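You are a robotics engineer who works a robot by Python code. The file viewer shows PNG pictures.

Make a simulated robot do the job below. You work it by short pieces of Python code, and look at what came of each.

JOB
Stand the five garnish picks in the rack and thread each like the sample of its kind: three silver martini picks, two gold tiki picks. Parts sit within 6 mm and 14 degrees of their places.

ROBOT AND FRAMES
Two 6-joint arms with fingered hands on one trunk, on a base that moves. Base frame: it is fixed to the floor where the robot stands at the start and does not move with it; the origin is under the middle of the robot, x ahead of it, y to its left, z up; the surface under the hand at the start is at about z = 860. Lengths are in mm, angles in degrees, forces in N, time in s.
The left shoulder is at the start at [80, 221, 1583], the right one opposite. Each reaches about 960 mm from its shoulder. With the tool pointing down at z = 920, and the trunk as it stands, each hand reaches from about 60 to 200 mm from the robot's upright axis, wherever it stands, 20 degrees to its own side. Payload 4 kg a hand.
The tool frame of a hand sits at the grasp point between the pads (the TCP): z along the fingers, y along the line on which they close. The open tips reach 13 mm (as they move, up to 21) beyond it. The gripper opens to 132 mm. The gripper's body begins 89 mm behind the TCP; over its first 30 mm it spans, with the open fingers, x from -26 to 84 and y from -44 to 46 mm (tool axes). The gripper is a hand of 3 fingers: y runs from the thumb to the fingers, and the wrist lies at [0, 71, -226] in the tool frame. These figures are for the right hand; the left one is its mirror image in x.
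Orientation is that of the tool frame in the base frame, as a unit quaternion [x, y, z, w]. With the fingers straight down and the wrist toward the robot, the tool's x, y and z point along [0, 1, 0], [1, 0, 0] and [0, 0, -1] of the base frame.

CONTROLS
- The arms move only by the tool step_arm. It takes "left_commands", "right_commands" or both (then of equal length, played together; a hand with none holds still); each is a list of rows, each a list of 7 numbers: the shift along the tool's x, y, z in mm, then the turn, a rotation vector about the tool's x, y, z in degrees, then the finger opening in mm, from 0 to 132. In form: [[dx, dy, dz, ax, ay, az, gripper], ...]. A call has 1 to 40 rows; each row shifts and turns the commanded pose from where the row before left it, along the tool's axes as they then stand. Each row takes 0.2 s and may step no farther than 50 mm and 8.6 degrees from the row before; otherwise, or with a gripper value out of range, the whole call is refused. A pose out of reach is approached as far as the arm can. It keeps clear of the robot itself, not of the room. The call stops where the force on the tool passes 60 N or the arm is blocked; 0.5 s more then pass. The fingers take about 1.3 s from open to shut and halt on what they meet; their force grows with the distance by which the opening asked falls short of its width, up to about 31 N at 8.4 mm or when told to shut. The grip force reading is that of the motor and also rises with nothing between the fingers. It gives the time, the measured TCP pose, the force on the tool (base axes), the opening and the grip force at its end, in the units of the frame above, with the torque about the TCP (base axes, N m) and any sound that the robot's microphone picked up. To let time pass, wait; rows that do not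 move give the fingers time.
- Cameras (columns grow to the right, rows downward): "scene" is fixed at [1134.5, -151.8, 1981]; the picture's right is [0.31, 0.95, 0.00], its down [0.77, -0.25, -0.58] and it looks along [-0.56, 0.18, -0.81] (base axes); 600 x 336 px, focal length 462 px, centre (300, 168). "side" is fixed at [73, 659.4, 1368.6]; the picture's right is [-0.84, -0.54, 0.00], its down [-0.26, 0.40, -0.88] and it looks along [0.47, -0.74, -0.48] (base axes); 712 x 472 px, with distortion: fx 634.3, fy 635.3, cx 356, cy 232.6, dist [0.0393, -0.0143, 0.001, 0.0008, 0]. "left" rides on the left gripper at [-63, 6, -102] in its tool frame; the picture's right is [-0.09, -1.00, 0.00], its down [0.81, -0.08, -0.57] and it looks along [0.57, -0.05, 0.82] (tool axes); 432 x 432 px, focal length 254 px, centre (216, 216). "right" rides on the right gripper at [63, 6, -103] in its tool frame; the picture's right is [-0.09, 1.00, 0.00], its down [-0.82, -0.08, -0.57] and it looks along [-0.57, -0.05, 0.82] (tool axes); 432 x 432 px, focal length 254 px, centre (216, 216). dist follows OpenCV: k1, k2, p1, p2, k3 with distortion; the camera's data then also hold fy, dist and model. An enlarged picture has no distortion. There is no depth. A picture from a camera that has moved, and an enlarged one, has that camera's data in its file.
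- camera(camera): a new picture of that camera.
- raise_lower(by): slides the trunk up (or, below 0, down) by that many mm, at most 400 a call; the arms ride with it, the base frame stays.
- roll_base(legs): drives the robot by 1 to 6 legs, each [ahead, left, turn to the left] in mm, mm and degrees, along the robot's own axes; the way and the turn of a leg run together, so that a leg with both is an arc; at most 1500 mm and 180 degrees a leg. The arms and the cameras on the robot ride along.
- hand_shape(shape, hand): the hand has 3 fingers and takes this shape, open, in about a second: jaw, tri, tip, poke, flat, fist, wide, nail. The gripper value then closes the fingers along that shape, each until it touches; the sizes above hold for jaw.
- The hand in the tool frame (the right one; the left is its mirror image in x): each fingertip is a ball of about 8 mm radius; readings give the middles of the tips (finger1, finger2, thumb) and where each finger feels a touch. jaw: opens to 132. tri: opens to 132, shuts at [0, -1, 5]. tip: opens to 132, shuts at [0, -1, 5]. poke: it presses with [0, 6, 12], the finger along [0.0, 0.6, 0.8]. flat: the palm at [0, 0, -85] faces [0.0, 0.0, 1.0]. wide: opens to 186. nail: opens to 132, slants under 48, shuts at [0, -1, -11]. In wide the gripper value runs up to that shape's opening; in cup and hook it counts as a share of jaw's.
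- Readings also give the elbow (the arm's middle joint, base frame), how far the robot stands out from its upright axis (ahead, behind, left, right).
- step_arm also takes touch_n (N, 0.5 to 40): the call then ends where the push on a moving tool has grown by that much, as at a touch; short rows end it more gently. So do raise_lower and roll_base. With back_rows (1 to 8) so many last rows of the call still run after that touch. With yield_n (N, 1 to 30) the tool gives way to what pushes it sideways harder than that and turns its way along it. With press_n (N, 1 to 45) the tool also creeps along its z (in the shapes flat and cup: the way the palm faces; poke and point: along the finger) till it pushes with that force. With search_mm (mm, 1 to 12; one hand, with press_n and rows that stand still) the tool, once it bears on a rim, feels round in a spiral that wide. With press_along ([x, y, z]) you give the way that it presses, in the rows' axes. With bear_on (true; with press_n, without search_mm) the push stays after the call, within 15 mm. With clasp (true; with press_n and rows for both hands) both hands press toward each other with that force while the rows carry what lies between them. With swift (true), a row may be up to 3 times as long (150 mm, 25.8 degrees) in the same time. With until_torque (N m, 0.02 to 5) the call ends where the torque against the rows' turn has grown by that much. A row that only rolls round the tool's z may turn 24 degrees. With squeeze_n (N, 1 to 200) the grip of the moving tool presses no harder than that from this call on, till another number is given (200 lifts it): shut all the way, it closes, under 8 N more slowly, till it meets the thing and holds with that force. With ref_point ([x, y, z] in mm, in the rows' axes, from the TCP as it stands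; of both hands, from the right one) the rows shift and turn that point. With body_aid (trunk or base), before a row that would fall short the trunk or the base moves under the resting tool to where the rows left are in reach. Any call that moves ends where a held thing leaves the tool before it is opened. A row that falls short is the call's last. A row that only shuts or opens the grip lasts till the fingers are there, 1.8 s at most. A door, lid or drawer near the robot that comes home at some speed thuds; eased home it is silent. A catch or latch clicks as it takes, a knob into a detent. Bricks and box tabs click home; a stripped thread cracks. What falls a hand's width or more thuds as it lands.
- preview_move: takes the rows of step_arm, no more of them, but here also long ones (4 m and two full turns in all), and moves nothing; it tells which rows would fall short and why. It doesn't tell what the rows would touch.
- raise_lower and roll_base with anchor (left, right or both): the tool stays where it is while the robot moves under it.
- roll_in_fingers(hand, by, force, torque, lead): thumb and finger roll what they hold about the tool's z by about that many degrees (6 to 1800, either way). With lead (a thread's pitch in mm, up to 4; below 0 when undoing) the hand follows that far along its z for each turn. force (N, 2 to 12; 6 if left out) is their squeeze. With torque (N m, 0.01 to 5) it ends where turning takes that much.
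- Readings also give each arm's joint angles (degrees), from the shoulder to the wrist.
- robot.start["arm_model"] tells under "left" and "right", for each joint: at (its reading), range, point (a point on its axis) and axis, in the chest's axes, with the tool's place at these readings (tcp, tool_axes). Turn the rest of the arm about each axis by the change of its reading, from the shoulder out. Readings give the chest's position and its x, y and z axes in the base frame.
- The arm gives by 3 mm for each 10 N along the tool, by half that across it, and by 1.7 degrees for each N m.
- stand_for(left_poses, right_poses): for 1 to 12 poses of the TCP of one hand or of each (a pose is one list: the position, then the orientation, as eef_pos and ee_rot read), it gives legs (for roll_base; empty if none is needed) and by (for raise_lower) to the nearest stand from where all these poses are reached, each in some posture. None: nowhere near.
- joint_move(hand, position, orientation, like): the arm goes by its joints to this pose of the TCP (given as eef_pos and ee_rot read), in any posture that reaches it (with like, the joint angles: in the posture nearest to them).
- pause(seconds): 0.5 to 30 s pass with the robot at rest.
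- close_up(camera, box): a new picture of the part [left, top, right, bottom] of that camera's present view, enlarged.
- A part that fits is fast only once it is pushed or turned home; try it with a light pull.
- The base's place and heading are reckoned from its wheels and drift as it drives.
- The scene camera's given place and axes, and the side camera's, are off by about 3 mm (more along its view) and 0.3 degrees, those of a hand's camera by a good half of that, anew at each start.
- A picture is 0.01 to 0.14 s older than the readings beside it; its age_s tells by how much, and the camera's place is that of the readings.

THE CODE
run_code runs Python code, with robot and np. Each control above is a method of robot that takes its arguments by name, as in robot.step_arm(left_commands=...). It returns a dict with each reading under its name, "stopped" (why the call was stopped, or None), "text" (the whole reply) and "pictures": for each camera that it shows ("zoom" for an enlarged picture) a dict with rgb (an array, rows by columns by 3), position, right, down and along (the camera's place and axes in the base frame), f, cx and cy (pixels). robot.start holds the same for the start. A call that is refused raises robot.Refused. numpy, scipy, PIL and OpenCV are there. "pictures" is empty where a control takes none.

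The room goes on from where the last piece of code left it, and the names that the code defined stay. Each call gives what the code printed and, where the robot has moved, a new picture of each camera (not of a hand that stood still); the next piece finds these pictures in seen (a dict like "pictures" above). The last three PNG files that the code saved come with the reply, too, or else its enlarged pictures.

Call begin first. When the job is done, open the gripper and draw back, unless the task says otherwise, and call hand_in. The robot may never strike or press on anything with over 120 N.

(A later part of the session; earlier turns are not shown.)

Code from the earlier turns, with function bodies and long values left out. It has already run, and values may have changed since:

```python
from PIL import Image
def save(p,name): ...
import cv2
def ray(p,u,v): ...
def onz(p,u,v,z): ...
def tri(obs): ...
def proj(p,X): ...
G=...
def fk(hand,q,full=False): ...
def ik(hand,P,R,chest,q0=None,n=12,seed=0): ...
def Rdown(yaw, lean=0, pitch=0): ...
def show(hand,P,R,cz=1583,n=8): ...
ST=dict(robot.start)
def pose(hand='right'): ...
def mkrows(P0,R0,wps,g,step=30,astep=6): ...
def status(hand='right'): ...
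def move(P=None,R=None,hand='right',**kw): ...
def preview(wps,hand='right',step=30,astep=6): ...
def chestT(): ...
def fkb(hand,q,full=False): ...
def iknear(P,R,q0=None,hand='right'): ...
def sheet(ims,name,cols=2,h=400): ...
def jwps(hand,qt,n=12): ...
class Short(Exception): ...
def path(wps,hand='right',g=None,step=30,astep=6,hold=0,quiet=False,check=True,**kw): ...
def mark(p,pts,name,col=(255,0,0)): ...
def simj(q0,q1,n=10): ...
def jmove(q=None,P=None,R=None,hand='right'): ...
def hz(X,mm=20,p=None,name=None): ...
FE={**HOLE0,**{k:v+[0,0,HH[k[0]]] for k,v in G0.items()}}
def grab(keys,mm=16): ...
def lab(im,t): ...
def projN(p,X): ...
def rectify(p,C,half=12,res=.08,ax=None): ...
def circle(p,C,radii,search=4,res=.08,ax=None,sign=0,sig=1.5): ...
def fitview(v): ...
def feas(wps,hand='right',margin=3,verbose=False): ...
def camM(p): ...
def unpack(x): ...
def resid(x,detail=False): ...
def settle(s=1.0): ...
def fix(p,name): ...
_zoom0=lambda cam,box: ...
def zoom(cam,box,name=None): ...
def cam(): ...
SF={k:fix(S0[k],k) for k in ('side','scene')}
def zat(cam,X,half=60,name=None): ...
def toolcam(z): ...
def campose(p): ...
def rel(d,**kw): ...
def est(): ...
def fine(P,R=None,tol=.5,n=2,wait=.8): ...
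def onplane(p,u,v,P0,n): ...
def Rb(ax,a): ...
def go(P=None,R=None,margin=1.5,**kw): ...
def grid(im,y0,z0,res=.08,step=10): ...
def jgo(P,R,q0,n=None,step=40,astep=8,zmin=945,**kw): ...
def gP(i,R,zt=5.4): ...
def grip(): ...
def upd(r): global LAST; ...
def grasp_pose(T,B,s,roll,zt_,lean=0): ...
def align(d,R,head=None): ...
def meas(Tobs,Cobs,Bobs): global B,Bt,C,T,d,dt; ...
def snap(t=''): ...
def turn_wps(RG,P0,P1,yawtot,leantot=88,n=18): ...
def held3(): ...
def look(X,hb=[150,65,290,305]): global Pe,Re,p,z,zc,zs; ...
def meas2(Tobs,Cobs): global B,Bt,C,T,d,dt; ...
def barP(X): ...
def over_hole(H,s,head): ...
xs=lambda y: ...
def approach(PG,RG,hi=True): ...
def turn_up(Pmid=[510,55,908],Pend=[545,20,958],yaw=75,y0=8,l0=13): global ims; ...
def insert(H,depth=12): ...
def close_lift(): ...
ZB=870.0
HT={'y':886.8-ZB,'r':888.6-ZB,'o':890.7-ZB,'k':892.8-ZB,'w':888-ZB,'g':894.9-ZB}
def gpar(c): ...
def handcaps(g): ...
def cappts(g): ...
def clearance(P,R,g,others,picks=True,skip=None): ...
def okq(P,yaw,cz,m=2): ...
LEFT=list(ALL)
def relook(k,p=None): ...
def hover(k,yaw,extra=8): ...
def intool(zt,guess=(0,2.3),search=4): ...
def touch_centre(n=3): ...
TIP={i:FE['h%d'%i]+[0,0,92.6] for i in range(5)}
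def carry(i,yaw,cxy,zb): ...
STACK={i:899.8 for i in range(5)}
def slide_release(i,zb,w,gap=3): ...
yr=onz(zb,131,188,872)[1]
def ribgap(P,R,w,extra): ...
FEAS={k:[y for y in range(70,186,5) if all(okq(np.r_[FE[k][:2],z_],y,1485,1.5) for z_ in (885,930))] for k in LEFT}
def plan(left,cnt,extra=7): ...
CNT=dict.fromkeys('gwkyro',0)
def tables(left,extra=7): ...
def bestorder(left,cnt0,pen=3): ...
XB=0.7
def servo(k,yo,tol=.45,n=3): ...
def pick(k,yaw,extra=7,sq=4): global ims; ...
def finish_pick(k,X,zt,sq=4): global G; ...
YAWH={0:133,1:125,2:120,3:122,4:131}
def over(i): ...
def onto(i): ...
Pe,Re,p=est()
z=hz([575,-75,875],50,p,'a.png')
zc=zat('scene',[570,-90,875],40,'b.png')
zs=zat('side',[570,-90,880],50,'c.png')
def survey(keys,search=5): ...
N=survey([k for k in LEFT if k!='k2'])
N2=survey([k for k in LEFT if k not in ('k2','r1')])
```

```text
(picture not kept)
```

```python
import inspect
print(status())
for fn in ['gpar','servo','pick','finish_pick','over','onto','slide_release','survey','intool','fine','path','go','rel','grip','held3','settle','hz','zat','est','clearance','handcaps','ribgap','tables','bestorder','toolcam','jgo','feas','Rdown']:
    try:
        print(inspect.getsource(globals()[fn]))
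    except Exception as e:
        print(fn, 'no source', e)
print(FE)
```

```text
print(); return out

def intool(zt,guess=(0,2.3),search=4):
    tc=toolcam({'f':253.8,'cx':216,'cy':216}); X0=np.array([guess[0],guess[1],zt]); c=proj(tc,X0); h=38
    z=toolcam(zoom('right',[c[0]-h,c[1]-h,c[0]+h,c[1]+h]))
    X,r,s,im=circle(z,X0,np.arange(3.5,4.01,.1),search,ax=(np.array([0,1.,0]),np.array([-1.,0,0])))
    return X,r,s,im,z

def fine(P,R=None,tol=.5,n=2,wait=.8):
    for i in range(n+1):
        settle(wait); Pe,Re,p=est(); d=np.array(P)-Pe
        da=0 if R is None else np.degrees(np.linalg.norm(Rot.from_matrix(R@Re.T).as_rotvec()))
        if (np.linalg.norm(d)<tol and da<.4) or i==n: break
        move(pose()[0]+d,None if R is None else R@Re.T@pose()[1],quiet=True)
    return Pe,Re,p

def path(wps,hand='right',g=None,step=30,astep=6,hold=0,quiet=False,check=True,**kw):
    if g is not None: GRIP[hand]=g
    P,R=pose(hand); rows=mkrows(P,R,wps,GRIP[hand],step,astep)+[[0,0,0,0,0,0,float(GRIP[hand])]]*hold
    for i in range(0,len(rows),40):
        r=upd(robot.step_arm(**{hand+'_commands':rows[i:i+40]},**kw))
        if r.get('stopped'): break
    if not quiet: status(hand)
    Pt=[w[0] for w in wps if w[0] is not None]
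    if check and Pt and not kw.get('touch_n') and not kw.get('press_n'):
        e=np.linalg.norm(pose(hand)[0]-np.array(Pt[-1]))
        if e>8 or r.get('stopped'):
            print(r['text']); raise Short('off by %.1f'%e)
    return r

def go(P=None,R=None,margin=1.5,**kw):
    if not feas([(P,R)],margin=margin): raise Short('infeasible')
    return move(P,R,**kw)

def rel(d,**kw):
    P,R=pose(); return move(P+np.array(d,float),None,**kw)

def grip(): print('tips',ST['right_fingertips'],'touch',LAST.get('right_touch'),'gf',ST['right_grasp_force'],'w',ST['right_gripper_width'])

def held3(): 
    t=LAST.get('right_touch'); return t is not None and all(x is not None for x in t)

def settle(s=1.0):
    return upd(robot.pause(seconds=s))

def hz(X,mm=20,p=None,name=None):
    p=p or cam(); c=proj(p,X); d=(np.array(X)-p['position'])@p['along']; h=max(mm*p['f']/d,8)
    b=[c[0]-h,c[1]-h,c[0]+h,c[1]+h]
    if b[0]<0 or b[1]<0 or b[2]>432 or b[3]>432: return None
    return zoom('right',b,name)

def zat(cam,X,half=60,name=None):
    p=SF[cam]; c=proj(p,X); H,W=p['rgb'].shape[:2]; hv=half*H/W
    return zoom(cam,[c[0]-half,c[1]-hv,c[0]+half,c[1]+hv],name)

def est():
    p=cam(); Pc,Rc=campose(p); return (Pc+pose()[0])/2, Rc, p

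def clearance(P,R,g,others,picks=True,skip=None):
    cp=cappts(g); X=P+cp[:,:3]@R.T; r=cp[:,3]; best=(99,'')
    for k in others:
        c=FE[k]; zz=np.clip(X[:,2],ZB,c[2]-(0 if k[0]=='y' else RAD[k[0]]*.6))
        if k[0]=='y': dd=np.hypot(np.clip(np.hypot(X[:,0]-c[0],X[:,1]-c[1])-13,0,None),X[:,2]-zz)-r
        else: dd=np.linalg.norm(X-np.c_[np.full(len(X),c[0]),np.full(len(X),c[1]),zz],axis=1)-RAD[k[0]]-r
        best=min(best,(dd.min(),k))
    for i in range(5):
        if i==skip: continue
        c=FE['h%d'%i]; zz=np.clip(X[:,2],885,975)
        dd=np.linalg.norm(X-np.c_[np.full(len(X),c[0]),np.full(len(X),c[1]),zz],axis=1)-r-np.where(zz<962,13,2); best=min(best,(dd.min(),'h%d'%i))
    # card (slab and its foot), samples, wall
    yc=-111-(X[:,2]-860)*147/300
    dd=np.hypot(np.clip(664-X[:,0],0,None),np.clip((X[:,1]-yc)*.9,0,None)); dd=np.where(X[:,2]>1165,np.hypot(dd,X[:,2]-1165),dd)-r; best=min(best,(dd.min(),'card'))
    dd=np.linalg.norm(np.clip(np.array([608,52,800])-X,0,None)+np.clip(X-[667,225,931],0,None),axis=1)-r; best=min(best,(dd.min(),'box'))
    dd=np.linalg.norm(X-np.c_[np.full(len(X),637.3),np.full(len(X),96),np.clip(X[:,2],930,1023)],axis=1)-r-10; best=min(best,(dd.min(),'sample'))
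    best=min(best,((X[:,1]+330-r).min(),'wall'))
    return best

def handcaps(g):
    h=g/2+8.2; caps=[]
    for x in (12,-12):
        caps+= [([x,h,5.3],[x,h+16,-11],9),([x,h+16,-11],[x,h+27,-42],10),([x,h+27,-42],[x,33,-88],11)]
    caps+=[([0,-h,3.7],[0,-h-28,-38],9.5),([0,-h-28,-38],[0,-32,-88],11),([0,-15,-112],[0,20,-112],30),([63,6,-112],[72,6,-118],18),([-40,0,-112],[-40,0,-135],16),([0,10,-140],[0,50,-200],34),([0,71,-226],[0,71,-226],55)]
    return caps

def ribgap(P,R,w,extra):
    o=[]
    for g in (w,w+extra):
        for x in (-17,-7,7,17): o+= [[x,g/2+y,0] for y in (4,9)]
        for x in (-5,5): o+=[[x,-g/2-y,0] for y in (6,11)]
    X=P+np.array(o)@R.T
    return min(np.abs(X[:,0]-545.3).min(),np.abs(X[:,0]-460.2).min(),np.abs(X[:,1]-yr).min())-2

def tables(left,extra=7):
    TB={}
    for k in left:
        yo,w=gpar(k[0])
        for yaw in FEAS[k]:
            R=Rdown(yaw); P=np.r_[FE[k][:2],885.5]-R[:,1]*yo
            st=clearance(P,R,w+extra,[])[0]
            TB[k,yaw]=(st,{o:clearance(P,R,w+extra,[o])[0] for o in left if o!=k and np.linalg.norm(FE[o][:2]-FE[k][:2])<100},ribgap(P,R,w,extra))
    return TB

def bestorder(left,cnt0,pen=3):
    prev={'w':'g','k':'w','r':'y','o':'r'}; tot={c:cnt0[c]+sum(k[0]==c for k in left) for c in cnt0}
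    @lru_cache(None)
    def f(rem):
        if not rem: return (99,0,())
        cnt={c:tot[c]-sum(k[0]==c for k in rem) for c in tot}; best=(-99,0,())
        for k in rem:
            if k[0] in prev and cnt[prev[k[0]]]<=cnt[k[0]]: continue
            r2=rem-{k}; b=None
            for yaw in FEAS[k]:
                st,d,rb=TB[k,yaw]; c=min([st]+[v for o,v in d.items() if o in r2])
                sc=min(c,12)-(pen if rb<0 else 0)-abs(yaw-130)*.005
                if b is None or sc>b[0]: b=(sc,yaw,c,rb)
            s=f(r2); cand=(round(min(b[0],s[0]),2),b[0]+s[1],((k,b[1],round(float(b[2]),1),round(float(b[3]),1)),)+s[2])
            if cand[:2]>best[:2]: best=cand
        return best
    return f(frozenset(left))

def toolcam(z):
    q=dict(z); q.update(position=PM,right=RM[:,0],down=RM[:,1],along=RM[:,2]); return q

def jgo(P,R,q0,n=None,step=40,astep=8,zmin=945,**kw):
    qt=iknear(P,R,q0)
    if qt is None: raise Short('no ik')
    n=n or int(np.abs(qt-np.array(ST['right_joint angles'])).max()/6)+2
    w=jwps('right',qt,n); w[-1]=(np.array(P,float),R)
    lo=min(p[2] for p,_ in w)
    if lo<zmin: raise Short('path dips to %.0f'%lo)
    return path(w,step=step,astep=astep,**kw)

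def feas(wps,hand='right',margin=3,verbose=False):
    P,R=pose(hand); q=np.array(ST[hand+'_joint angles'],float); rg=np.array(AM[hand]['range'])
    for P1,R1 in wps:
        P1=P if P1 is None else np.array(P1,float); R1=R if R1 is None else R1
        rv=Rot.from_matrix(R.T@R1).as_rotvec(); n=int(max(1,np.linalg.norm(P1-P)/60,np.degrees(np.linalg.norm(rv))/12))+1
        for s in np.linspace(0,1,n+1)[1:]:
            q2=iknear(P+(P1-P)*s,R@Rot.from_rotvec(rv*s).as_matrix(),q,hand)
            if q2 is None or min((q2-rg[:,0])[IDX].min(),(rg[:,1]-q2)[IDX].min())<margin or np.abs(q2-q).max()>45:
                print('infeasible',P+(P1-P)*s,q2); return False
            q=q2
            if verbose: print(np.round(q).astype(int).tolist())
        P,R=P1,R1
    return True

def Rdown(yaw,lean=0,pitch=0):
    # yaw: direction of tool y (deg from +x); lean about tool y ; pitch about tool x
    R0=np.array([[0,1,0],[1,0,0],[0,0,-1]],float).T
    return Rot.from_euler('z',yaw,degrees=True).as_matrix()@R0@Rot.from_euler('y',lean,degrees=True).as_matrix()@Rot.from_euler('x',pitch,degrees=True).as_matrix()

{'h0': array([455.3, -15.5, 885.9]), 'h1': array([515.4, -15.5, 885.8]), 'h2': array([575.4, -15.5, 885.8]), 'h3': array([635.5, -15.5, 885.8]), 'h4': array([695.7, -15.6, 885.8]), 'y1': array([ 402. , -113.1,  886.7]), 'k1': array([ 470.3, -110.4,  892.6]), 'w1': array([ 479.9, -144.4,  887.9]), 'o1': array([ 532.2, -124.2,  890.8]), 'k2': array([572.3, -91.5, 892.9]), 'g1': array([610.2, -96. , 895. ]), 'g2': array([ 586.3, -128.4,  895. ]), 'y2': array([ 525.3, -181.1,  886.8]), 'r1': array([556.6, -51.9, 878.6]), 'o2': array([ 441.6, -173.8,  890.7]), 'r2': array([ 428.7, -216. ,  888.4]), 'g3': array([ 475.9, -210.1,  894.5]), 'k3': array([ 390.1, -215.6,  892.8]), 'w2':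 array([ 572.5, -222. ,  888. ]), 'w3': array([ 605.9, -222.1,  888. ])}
at 765 s; pictures: none, as the robot has not moved
```

```python
status()
z1=zat('scene',[520,-130,880],75,'s1.png'); z2=zat('side',[520,-110,880],130,'s2.png'); p=cam(); save(p['rgb'],'s3.png') if False else None
from PIL import Image
Image.fromarray(p['rgb']).resize((864,864)).save('s3.png')
print(N.keys(), N2.keys())
print(FEAS)
```

```text
right P [ 455.3 -190.6  974.1] z [-0.12, -0.14, -0.98] q [-17, -2, 0, 113, 142, 93, 45] F [0.3, 0.0, 0.5] w 90.5 gf 0.0 chest [4.2, 0.7, 1485.8] t 764.7
dict_keys(['y2', 'r1', 'w1', 'w2', 'o1', 'k1']) dict_keys(['y2', 'g3', 'r2', 'w1', 'o2', 'o1', 'k1', 'k3'])
{'y2': [80, 85, 90, 95, 100, 105, 110, 115, 120, 125, 130, 135, 140, 145, 150, 155, 160], 'g1': [70, 75, 80, 85, 90, 95, 100, 105, 110, 115, 120, 125, 130, 135, 140, 145, 150, 155, 160, 165, 170], 'g2': [75, 80, 85, 90, 95, 100, 105, 110, 115, 120, 125, 130, 135, 140, 145, 150, 155, 160, 165], 'g3': [80, 85, 90, 95, 100, 105, 110, 115, 120, 125, 130, 135, 140, 145, 150, 155, 160], 'r2': [85, 90, 95, 100, 105, 110, 115, 120, 125, 130, 135, 140, 145, 150, 155, 160], 'r1': [70, 75, 80, 85, 90, 95, 100, 105, 110, 115, 120, 125, 130, 135, 140, 145, 150, 155, 160], 'w1': [90, 95, 100, 105, 110, 115, 120, 125, 130, 135, 140, 145, 150, 155, 160, 165], 'w2': [70, 75, 80, 85, 90, 95, 100, 105, 110, 115, 120, 125, 130, 135, 140, 145, 150, 155], 'w3': [70, 75, 80, 85, 90, 95, 100, 105, 110, 115, 120, 125, 130, 135, 140, 145, 150, 155], 'o2': [90, 95, 100, 105, 110, 115, 120, 125, 130, 135, 140, 145, 150, 155, 160, 165], 'o1': [85, 90, 95, 100, 105, 110, 115, 120, 125, 130, 135, 140, 145, 150, 155, 160, 165, 170], 'k2': [80, 85, 90, 95, 100, 105, 110, 115, 120, 125, 130, 135, 140, 145, 150, 155, 160, 165, 170], 'k1':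 [95, 100, 105, 110, 115, 120, 125, 130, 135, 140, 145, 150, 155, 160, 165, 170], 'k3': [85, 90, 95, 100, 105, 110, 115, 120, 125, 130, 135, 140, 145, 150, 155, 160]}
at 765 s; pictures: s1.png, s2.png, s3.png
```

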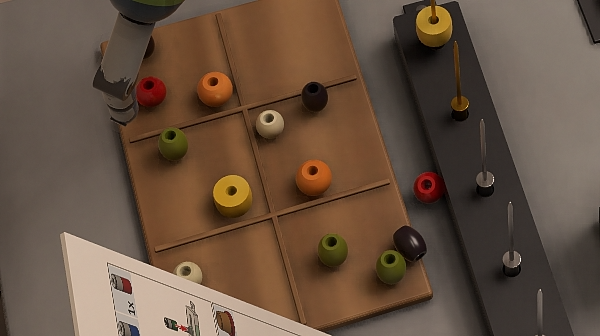

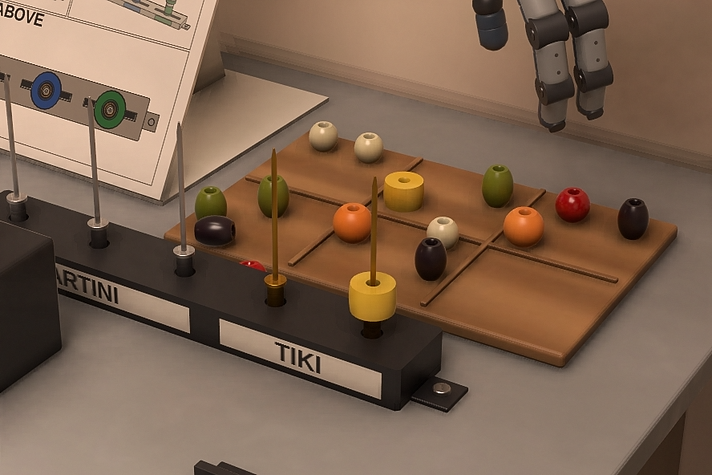

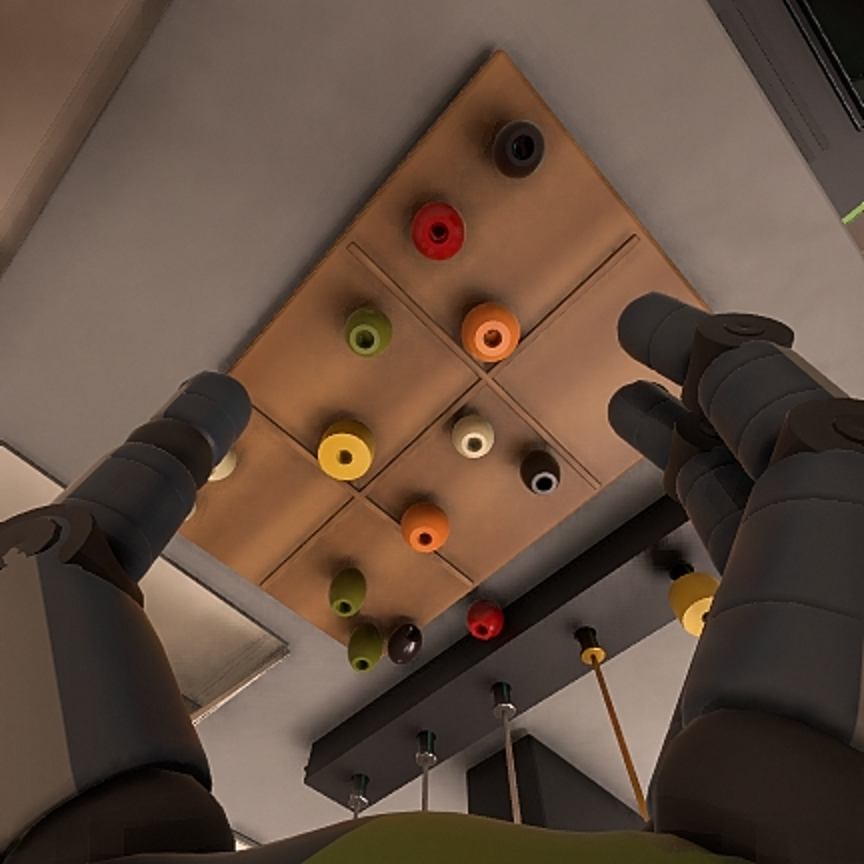

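```python
sh={'y2':(0,4.3),'g1':(-3,5.5),'g2':(-1,5.5),'g3':(1.2,3.4),'r2':(1.6,2.4),'w1':(-.5,3.1),'w2':(1,5),'w3':(1.5,6),'o1':(-3,1.9),'o2':(.5,2.4),'k1':(-1.1,3),'k3':(1.2,2.7)}
FE0={k:v.copy() for k,v in FE.items()}
for k,d in sh.items(): FE[k]=FE0[k]+[d[0],d[1],0]
P=np.array([545,-190,965.]); R=Rdown(125,0)
print(clearance(P,R,90,[]))
go(P,R,quiet=True); settle(.8)
A=survey(['w2','w3','y2','g2','g1','o1','w1','g3','k1'],4)
P=np.array([570,-120,975.]); R=Rdown(140,0)
print(clearance(P,R,90,[]))
go(P,R,quiet=True); settle(.8)
B=survey(['w2','w3','y2','g2','g1','o1','w1','r1','k1'],4)
z=hz([595,-85,880],40,name='a.png')
```

```text
(np.float64(61.42559336829504), 'card')
w2 [-1.3  1.6  0. ] 0.24 | w3 [-1.7  1.6  0. ] 0.25 | y2 [-1.3  1.5  0. ] 0.28 | g2 [-1.2  1.3  0. ] 0.28 | g1 [0.1 1.7 0. ] 0.28 | o1 [-1.4  1.6  0. ] 0.28 | w1 [-1.4  1.7  0. ] 0.28 | g3 [-1.8  1.6  0. ] 0.28 | k1 [-1.5  1.9  0. ] 0.28 | 
(np.float64(23.128782484695073), 'card')
w2 [0.8 1.  0. ] 0.25 | w3 [0.4 0.9 0. ] 0.25 | y2 [0.9 0.7 0. ] 0.28 | g2 [0.9 0.5 0. ] 0.28 | g1 [2.2 0.9 0. ] 0.28 | o1 [0.7 0.6 0. ] 0.28 | r1 [0.6 1.4 0. ] 0.27 | k1 [0.7 0.8 0. ] 0.28 |
at 769 s; pictures: scene, right, side, a.png
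```

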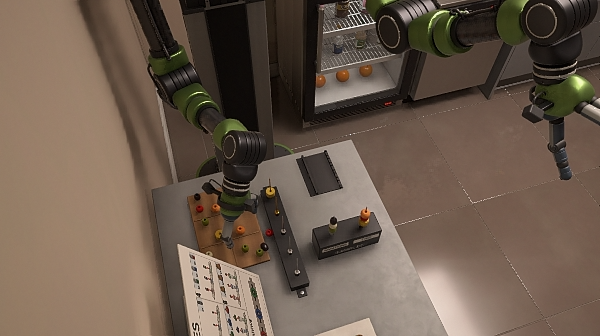

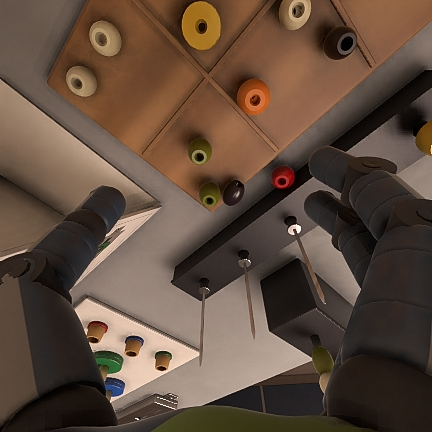

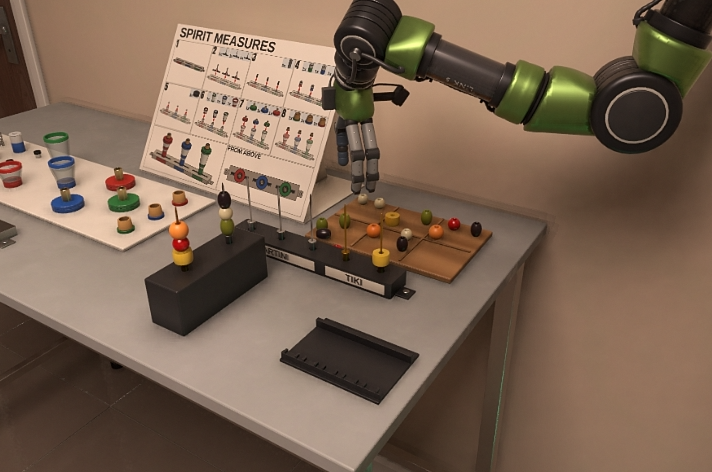

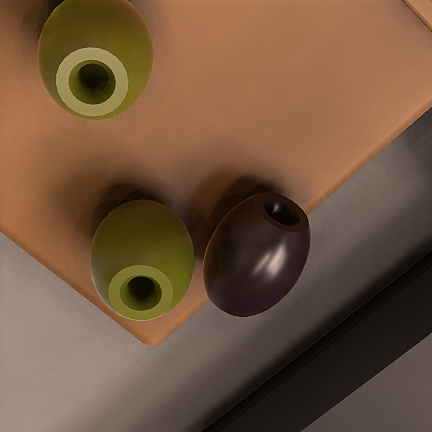

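```python
for k in set(A)|set(B):
    if k in A and k in B: FE[k]=(A[k]+B[k])/2
FE['g3']=A['g3']+[1.1,-.5,0]; FE['w1']=A['w1']+[1.1,-.5,0]; FE['r1']=B['r1']+[-1.1,.3,0]
for k in ['o2','r2','k3']: FE[k]=FE[k]+[-.3,.7,0]
FE['k2']=np.array([595,-74,888.])
print({k:np.round(FE[k],1).tolist() for k in LEFT}, yr, CNT)
p=SF['scene']
z=zat('scene',[500,-150,870],62)
im,g,e1,e2=rectify(z,np.array([500,-150,872.]),140,.3,(np.array([1.,0,0]),np.array([0,-1.,0])))
im=im.copy()
for x in range(380,640,20):
    u=int((x-500-g[0])/.3); cv2.line(im,(u,0),(u,12),(0,255,255),1); cv2.putText(im,str(x),(u-12,24),0,.35,(0,255,255))
for y in range(-280,-20,20):
    v=int((-(y+150)-g[0])/.3); cv2.line(im,(0,v),(12,v),(0,255,255),1); cv2.putText(im,str(y),(14,v+4),0,.35,(0,255,255))
Image.fromarray(im).save('a.png')
```

```text
{'y2': [525.1, -175.7, 886.8], 'g1': [608.3, -89.2, 895.0], 'g2': [585.2, -122.0, 895.0], 'g3': [476.5, -205.6, 894.5], 'r2': [430.0, -212.9, 888.4], 'r1': [556.2, -50.2, 878.6], 'w1': [479.1, -140.2, 887.9], 'w2': [573.2, -215.7, 888.0], 'w3': [606.8, -214.8, 888.0], 'o2': [441.8, -170.7, 890.7], 'o1': [528.9, -121.2, 890.8], 'k2': [595.0, -74.0, 888.0], 'k1': [468.8, -106.1, 892.6], 'k3': [391.0, -212.2, 892.8]} -159.44277890672038 {'g': 0, 'w': 0, 'k': 0, 'y': 1, 'r': 0, 'o': 0}
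at 769 s; pictures: a.png
```

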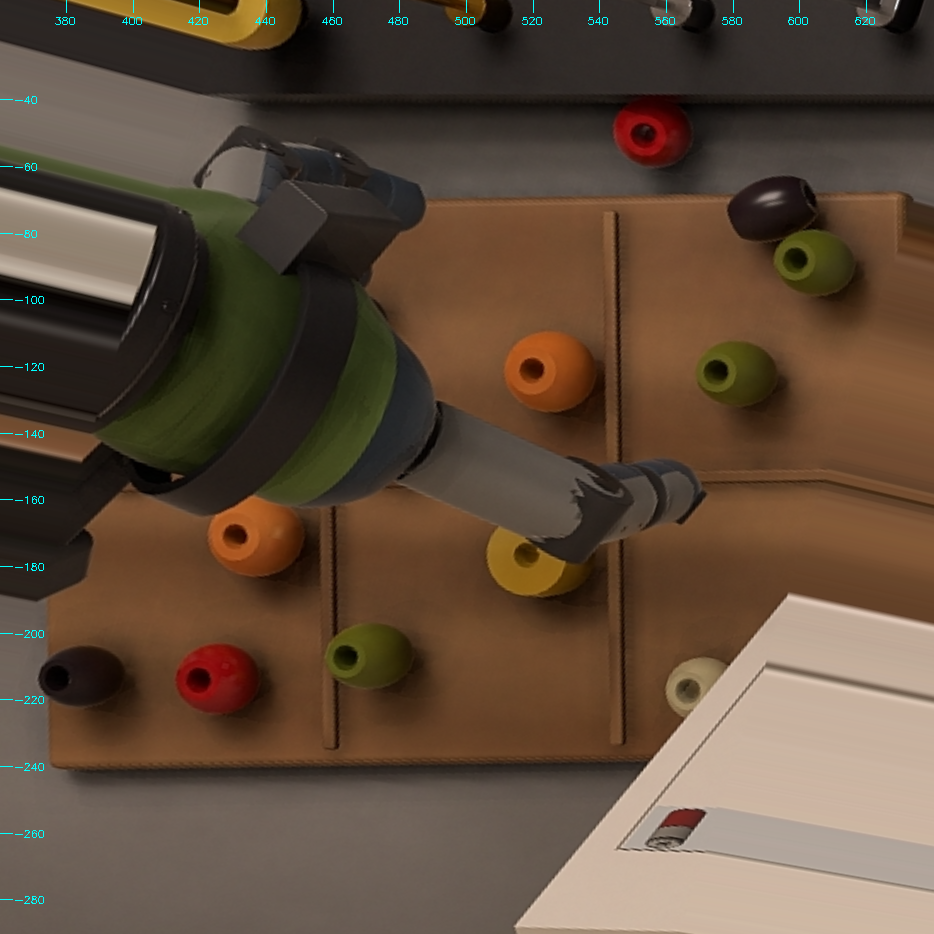

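```python
def ribgap(P,R,w,extra):
    o=[]
    for g in (w,w+extra):
        for x in (-17,-7,7,17): o+= [[x,g/2+y,0] for y in (4,9)]
        for x in (-5,5): o+=[[x,-g/2-y,0] for y in (6,11)]
    X=P+np.array(o)@R.T
    return min(np.abs(X[:,0]-(544.5-(X[:,1]+155)*.013)).min(),np.abs(X[:,0]-(458.7-(X[:,1]+155)*.013)).min(),np.abs(X[:,1]-(-155+(X[:,0]-500)*.017)).min())-2
TB=tables(LEFT)
def show(k,left=None):
    left=left or LEFT
    s=k+': '
    for yaw in FEAS[k]:
        st,d,rb=TB[k,yaw]; c=min([(st,'fix')]+[(v,o) for o,v in d.items() if o in left])
        if c[0]>0: s+='%d:%.0f%s/r%.0f  '%(yaw,c[0],c[1],rb)
    print(s)
for k in LEFT: show(k)
print(gpar('g'),gpar('r'),gpar('o'),gpar('w'),gpar('k'),gpar('y'))
```

```text
y2: 80:0o1/r-2  85:2o1/r-2  90:1o1/r-2  115:0o1/r-1  120:2o1/r-1  125:4o1/r-2  130:5w1/r-2  135:6w1/r-2  140:8w1/r-2  145:8w1/r-2  150:6w1/r-2  155:5w1/r-2  160:5w1/r-2  
g1: 
g2: 110:2g1/r4  115:4g1/r5  120:5g1/r5  125:7g1/r6  130:9g1/r7  135:9o1/r8  140:7o1/r9  145:5o1/r11  150:4o1/r12  155:3o1/r14  160:3o1/r16  165:3o1/r16  
g3: 80:7o2/r0  85:6o2/r-1  90:4o2/r-2  95:2o2/r-1  135:2o2/r-2  
r2: 125:1o2/r9  
r1: 
w1: 165:0k1/r-2  
w2: 70:1w3/r13  75:3w3/r12  80:4w3/r11  85:6w3/r10  90:8w3/r9  95:10w3/r8  100:11w3/r6  105:10y2/r5  110:9y2/r4  115:8y2/r3  120:8y2/r3  125:8y2/r2  130:7w3/r2  135:5w3/r2  140:3w3/r2  145:2w3/r2  
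w3: 70:5fix/r38  75:3fix/r38  80:2fix/r40  85:2fix/r41  90:1fix/r42  95:1fix/r41  100:1fix/r40  105:2fix/r39  110:2w2/r38  115:0w2/r37  
o2: 95:0r2/r-2  100:2r2/r-2  105:4r2/r-2  110:5g3/r-1  115:2g3/r-1  120:0g3/r-2  150:1g3/r-2  155:3g3/r-1  160:5g3/r-1  165:8g3/r-2  
o1: 85:2y2/r1  90:2y2/r0  95:3y2/r-2  100:4y2/r-2  105:6y2/r-0  110:7y2/r-1  115:10y2/r-1  120:12y2/r-2  125:13k1/r-2  130:11k1/r-1  135:9k1/r-2  140:7k1/r-2  145:7k1/r-2  150:7k1/r-1  155:7k1/r-2  160:8w1/r-1  165:5w1/r-0  170:4w1/r0  
k2: 
k1: 140:2w1/r-2  145:4w1/r-2  150:6w1/r-2  155:8w1/r-2  160:9w1/r-1  165:11o1/r-2  170:11o1/r-2  
k3: 85:10r2/r35  90:12r2/r36  95:13r2/r36  100:15r2/r34  105:17r2/r33  110:17r2/r32  115:15r2/r31  120:13r2/r31  125:11r2/r30  130:9r2/r30  135:7r2/r30  140:5r2/r30  145:3r2/r30  150:1r2/r30  
(np.float64(2.5917960675006313), np.float64(15.51640786499874)) (np.float64(2.4345400686718834), np.float64(17.830919862656238)) (np.float64(2.2513637490794878), np.float64(20.997272501841024)) (np.float64(2.662609224227566), np.float64(14.574781551544866)) (np.float64(2.7388312797002543), np.float64(13.622337440599487)) (np.float64(2.183156030192958), np.float64(22.333687939614087))
at 769 s; pictures: none, as the robot has not moved
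```

```python
def transit(Ph,R,g,zlow=945):
    P,R0=pose(); wps=[]
    if P[1]>-70 or P[2]<940: wps.append(([P[0],P[1],1008 if P[1]>-70 else 945],None))
    if P[1]>-70: wps.append(([min(Ph[0],560),min(max(Ph[1],-150),-100),1005],Rdown(135)))
    wps+=[([Ph[0],Ph[1],zlow],R),(Ph,R)]
    assert feas(wps,margin=1)
    path(wps[:-1],g=g,step=22,astep=5,quiet=True); path(wps[-1:],step=8,quiet=True)
def around(k,yaw,extra=7,dz=0,pitch=0,up=3.5):
    yo,w=gpar(k[0]); R=Rdown(yaw,0,pitch); c=FE[k]
    Ph=np.r_[c[:2],c[2]+21]-R@np.array([XB,yo,0])
    transit(Ph,R,w+extra)
    servo(k,yo,.7,2)
    zg=ZB+HT[k[0]]/2+4.6+dz
    rel([0,0,zg+up-est()[0][2]],step=2.5,touch_n=3,quiet=True); grip()
    X,zt,im,z=servo(k,yo,.5,2)
    return zg,z
zg,z=around('g2',132,dz=-.5); print(zg); save(z,'a.png'); status()
```

```text
servo z 917.7 err [-0.  -0.3] r 3.7 s 0.28
tips [[11.8, 18.9, 6.4], [-11.4, 18.7, 5.6], [-0.1, -20.6, 3.3]] touch None gf 0.0 w 20.5
  servo z 890.1 err [0.7 0.2] r 3.8 s 0.28
  servo z 889.0 err [-0.   0.5] r 3.8 s 0.28
  servo z 889.5 err [-0.2  0.1] r 3.8 s 0.28
886.5500000000001
right P [ 588.2 -124.2  888.9] z [-0.01, 0.0, -1.0] q [-18, 16, 0, 78, 143, 78, 69] F [-0.1, -1.1, -0.1] w 20.5 gf 0.1 chest [4.9, 1.0, 1485.4] t 777.6
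at 778 s; pictures: scene, right, side, a.png
```

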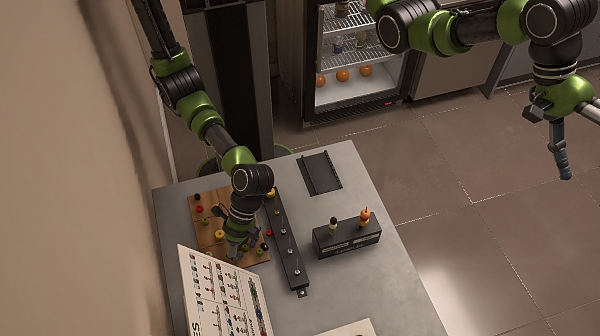

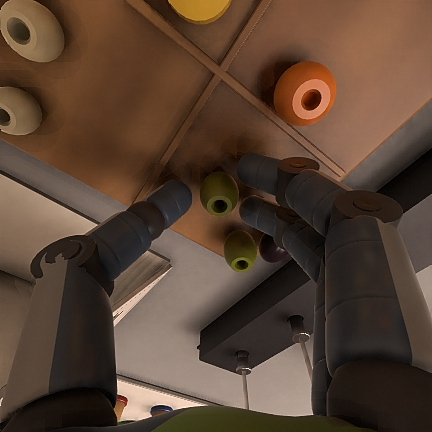

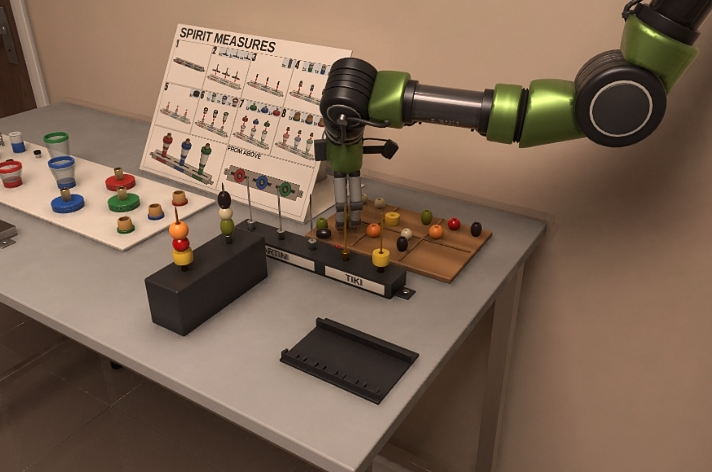

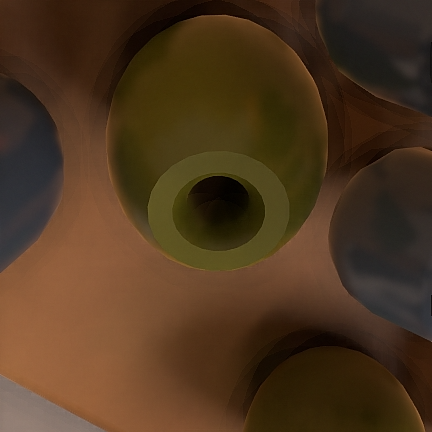

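```python
def watch(zt,n=6,dt=1.2):
    t0=None; ims=[]
    for i in range(n):
        settle(dt); X,r_,s,im,z=intool(zt); t0=t0 or ST['clock']
        print('  t %.1f'%(ST['clock']-t0),np.round(X[:2],2),'s %.2f'%s,'w',ST['right_gripper_width'],'gf',ST['right_grasp_force'],held3()); ims.append(z['rgb'])
    return ims
P=pose()[0]; Pe=est()[0]
move(P+[0,0,zg-Pe[2]],Rdown(132,0,-3),step=1.5,quiet=True); settle(.6)
Pe=est()[0]; zt=Pe[2]-FE['g2'][2]; print(Pe,zt,intool(zt)[0]); grip()
move(g=0,squeeze_n=2,quiet=True); print(ST['clock']); settle(.5); grip(); print(intool(zt)[0],ST['clock'])
rel([0,0,3.5],step=1.5,quiet=True)
ims=watch(zt); sheet(ims,'a.png',cols=3,h=300); grip()
```

```text
[ 587.3 -122.8  886.4] -8.568628287150432 [ 1.3  2.4 -8.6]
tips [[11.8, 18.9, 6.4], [-11.4, 18.7, 5.6], [-0.1, -20.6, 3.3]] touch None gf 0.1 w 20.5
780.2
tips [[13.0, 13.3, 5.8], [-11.6, 13.4, 4.7], [0.6, -14.4, 3.9]] touch [[5.2, 9.5, 4.2], [-6.8, 9.1, 4.5], [1.4, -6.3, 3.5]] gf 1.5 w 10.4
[ 0.5  3.9 -8.6] 780.7
  t 0.0 [0.4 3.7] s 0.28 w 7.8 gf 2.1 True
  t 1.2 [0.4 3.7] s 0.28 w 7.7 gf 1.6 True
  t 2.4 [0.4 3.7] s 0.28 w 7.7 gf 2.0 True
  t 3.6 [0.4 3.7] s 0.28 w 7.7 gf 1.6 True
  t 4.8 [0.4 3.7] s 0.28 w 7.7 gf 1.9 True
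  t 6.0 [0.4 3.7] s 0.28 w 7.7 gf 1.9 True
tips [[13.0, 13.3, 5.8], [-12.1, 14.1, 6.4], [0.2, -13.1, 4.9]] touch [[5.9, 9.1, 5.1], [-6.7, 9.8, 4.8], [-0.6, -5.8, 4.1]] gf 1.9 w 7.7
at 789 s; pictures: scene, right, side, a.png
```

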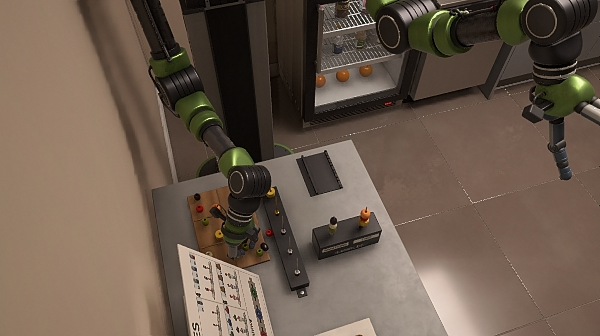

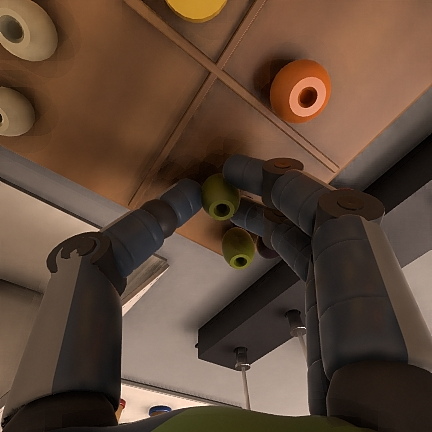

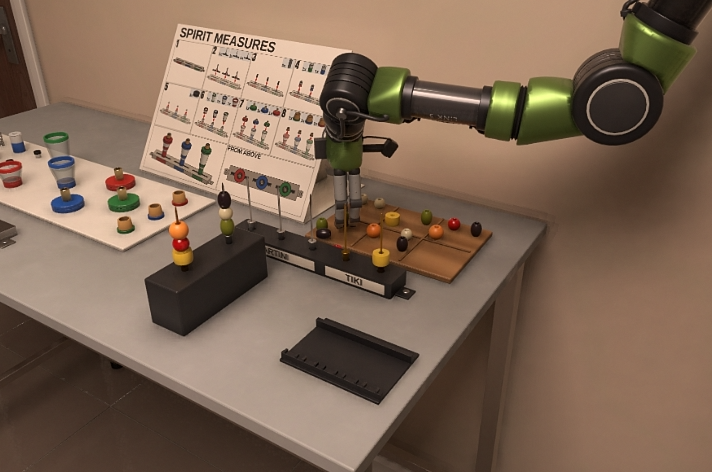

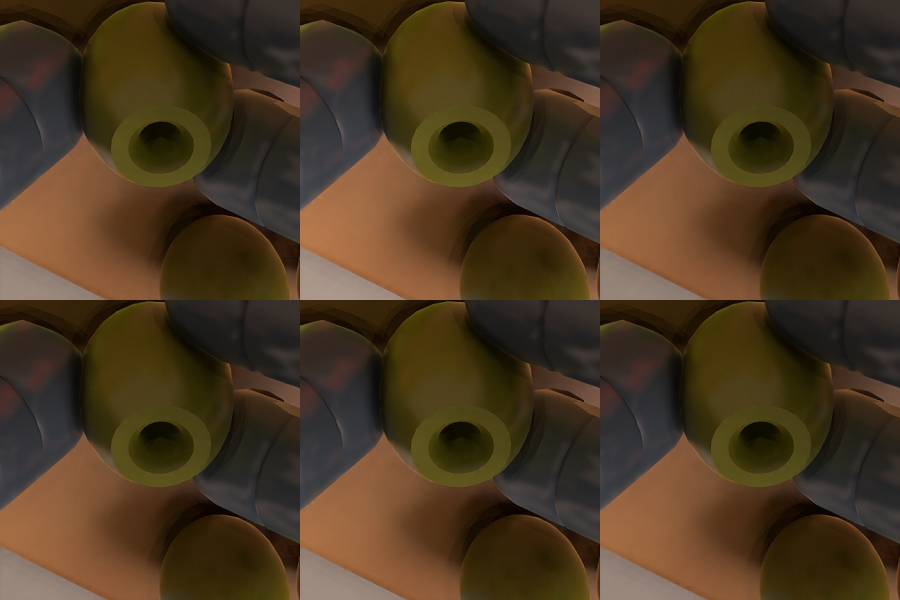

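```python
PIT=-3
def over(i,yaw=None,show=True):
    X=G['X']; R=Rdown(yaw or YAWH[i],0,G.get('pitch',PIT)); P=pose()[0]; H=HT[G['k'][0]]
    Pt=TIP[i]+[0,0,3+H]-R@X
    wps=[([P[0],P[1],925],None),([min(P[0],590),min(max(P[1],-150),-100),1006],Rdown(135,0,PIT)),([Pt[0],Pt[1],1006],R),(Pt,R)]
    assert feas(wps,margin=1)
    path(wps[:1],step=7,quiet=True); path(wps[1:3],step=14,astep=3.5,quiet=True); path(wps[3:],step=4,quiet=True)
    X2,r_,s,im,z=intool(G['zt']); print('  in tool now',X2,'s %.2f'%s); grip()
    assert held3() and np.abs(X2-X).max()<1.5
    Pt=TIP[i]+[0,0,3+H]-R@X2
    Pe,Re,p=fine(Pt,None,tol=.8,n=2,wait=.6); print('  aim',Pt,'at',Pe)
    if show:
        a=zoom('right',[166,140,266,240]); b=zat('side',TIP[i],30); c=zat('scene',TIP[i],25)
        sheet([a['rgb'],b['rgb'],c['rgb']],'b.png',cols=3,h=330)
X2=intool(zt)[0]
G=dict(k='g2',X=X2,zb=zt+HT['g'],w=gpar('g')[1],zt=zt)
over(2)
```

```text
in tool now [-0.3  4.5 -8.6] s 0.26
tips [[12.0, 13.0, 4.9], [-12.1, 14.1, 6.4], [0.2, -13.0, 3.4]] touch [[6.0, 8.9, 4.0], [-6.8, 8.7, 5.3], [-0.3, -6.0, 3.5]] gf 2.3 w 9.7
  aim [577.2 -19.2 997.5] at [576.7 -17.5 997. ]
at 799 s; pictures: scene, right, side, b.png
```

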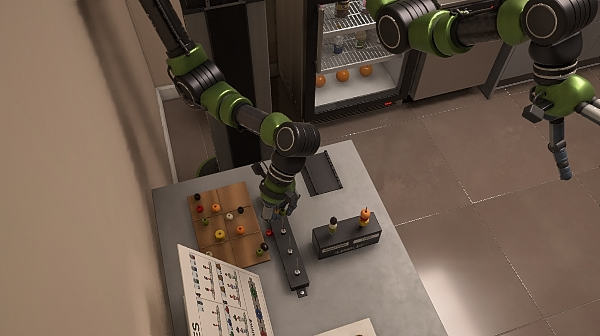

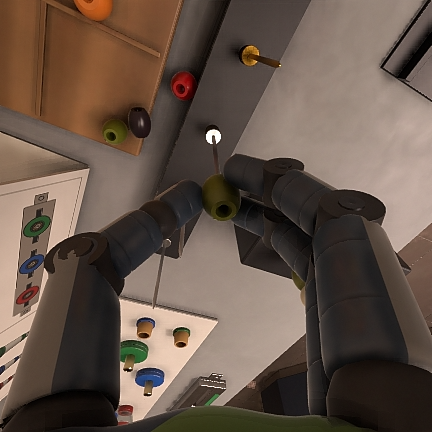

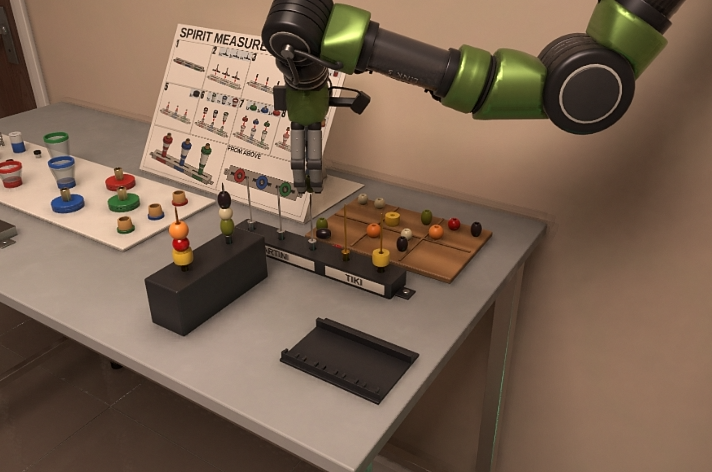

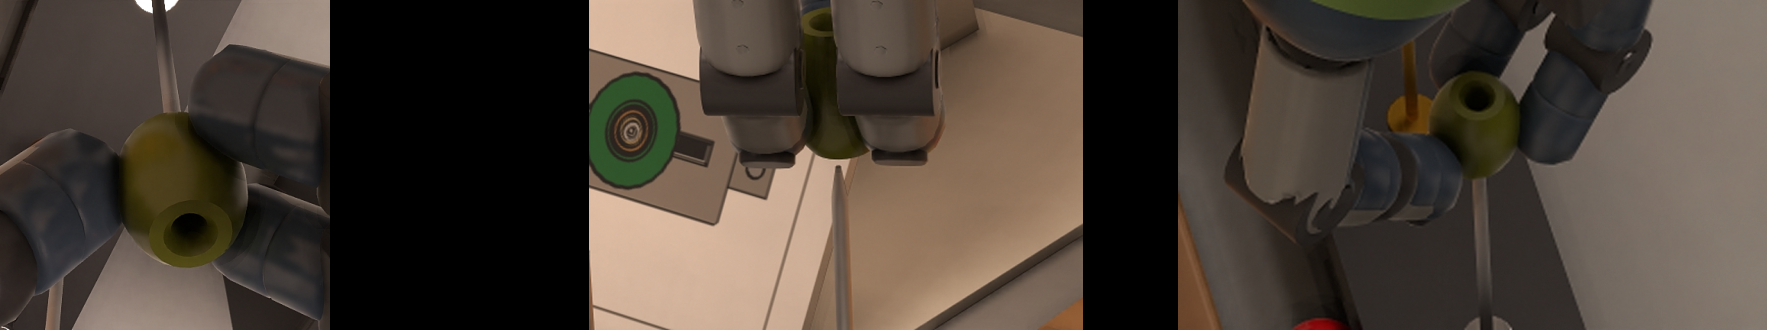

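```python
st,X2=onto(2); print(st); status()
```

```text
tips [[12.0, 13.0, 4.9], [-12.1, 14.1, 6.4], [0.2, -13.0, 3.4]] touch [[6.2, 9.5, 3.6], [-6.8, 8.4, 5.0], [-0.4, -6.0, 3.8]] gf 1.9 w 9.8
  in tool after [-0.2  4.6 -8.6] s 0.26
None
right P [575.9 -18.  960.2] z [-0.03, 0.04, -1.0] q [-29, 24, 0, 78, 142, 99, 82] F [0.3, -0.4, 0.2] w 9.8 gf 1.9 chest [4.5, 2.1, 1485.0] t 804.4
at 804 s; pictures: scene, right, side, c.png
```

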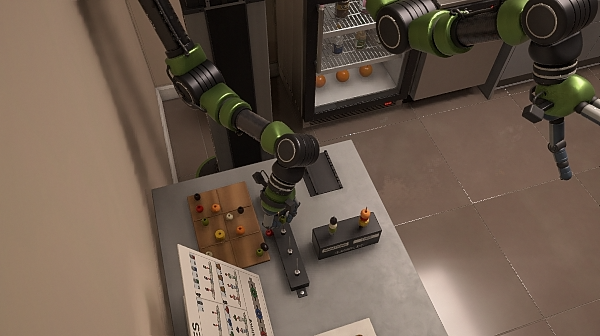

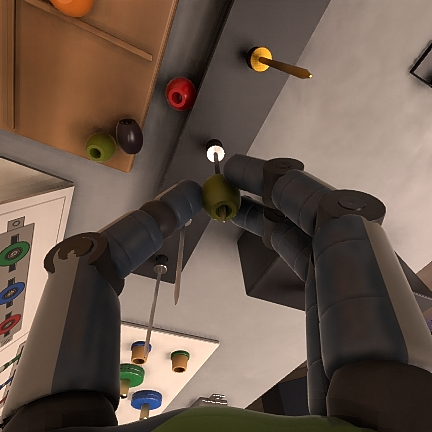

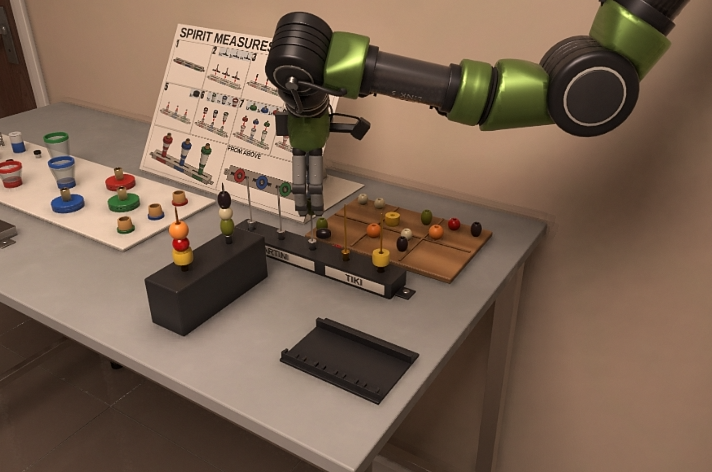

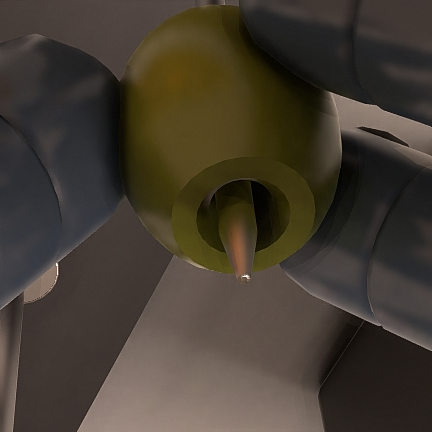

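```python
def done(i):
    k=G['k']; z=slide_release(i,G['zb'],G['w']); STACK[i]+=HT[k[0]]; LEFT.remove(k); CNT[k[0]]+=1; ON.setdefault(i,[]).append(k)
    return z
ON={0:['y1']}
z=done(2); b=zat('side',[575,-15,920],90); sheet([z['rgb'],b['rgb']],'a.png',cols=2,h=400)
for k in LEFT: show(k)
```

```text
right P [576.7 -18.1 919.4] z [-0.03, 0.04, -1.0] q [-29, 23, 0, 72, 143, 93, 86] F [0.1, 0.1, -1.1] w 9.8 gf 1.9 chest [4.5, 2.1, 1485.0] t 807.6
tips [[12.0, 13.0, 4.9], [-12.1, 14.1, 6.4], [0.2, -13.0, 3.4]] touch [[5.6, 8.7, 3.9], [-7.6, 9.3, 4.7], [0.3, -6.1, 4.0]] gf 1.9 w 9.8
y2: 80:0o1/r-2  85:2o1/r-2  90:1o1/r-2  115:0o1/r-1  120:2o1/r-1  125:4o1/r-2  130:5w1/r-2  135:6w1/r-2  140:8w1/r-2  145:8w1/r-2  150:6w1/r-2  155:5w1/r-2  160:5w1/r-2  
g1: 
g3: 80:7o2/r0  85:6o2/r-1  90:4o2/r-2  95:2o2/r-1  135:2o2/r-2  
r2: 125:1o2/r9  
r1: 
w1: 165:0k1/r-2  
w2: 70:1w3/r13  75:3w3/r12  80:4w3/r11  85:6w3/r10  90:8w3/r9  95:10w3/r8  100:11w3/r6  105:10y2/r5  110:9y2/r4  115:8y2/r3  120:8y2/r3  125:8y2/r2  130:7w3/r2  135:5w3/r2  140:3w3/r2  145:2w3/r2  
w3: 70:5fix/r38  75:3fix/r38  80:2fix/r40  85:2fix/r41  90:1fix/r42  95:1fix/r41  100:1fix/r40  105:2fix/r39  110:2w2/r38  115:0w2/r37  
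o2: 95:0r2/r-2  100:2r2/r-2  105:4r2/r-2  110:5g3/r-1  115:2g3/r-1  120:0g3/r-2  150:1g3/r-2  155:3g3/r-1  160:5g3/r-1  165:8g3/r-2  
o1: 85:2y2/r1  90:2y2/r0  95:3y2/r-2  100:4y2/r-2  105:6y2/r-0  110:7y2/r-1  115:10y2/r-1  120:12y2/r-2  125:13k1/r-2  130:11k1/r-1  135:9k1/r-2  140:7k1/r-2  145:7k1/r-2  150:7k1/r-1  155:7k1/r-2  160:8w1/r-1  165:5w1/r-0  170:4w1/r0  
k2: 
k1: 140:2w1/r-2  145:4w1/r-2  150:6w1/r-2  155:8w1/r-2  160:9w1/r-1  165:11o1/r-2  170:11o1/r-2  
k3: 85:10r2/r35  90:12r2/r36  95:13r2/r36  100:15r2/r34  105:17r2/r33  110:17r2/r32  115:15r2/r31  120:13r2/r31  125:11r2/r30  130:9r2/r30  135:7r2/r30  140:5r2/r30  145:3r2/r30  150:1r2/r30
at 812 s; pictures: scene, right, side, a.png
```

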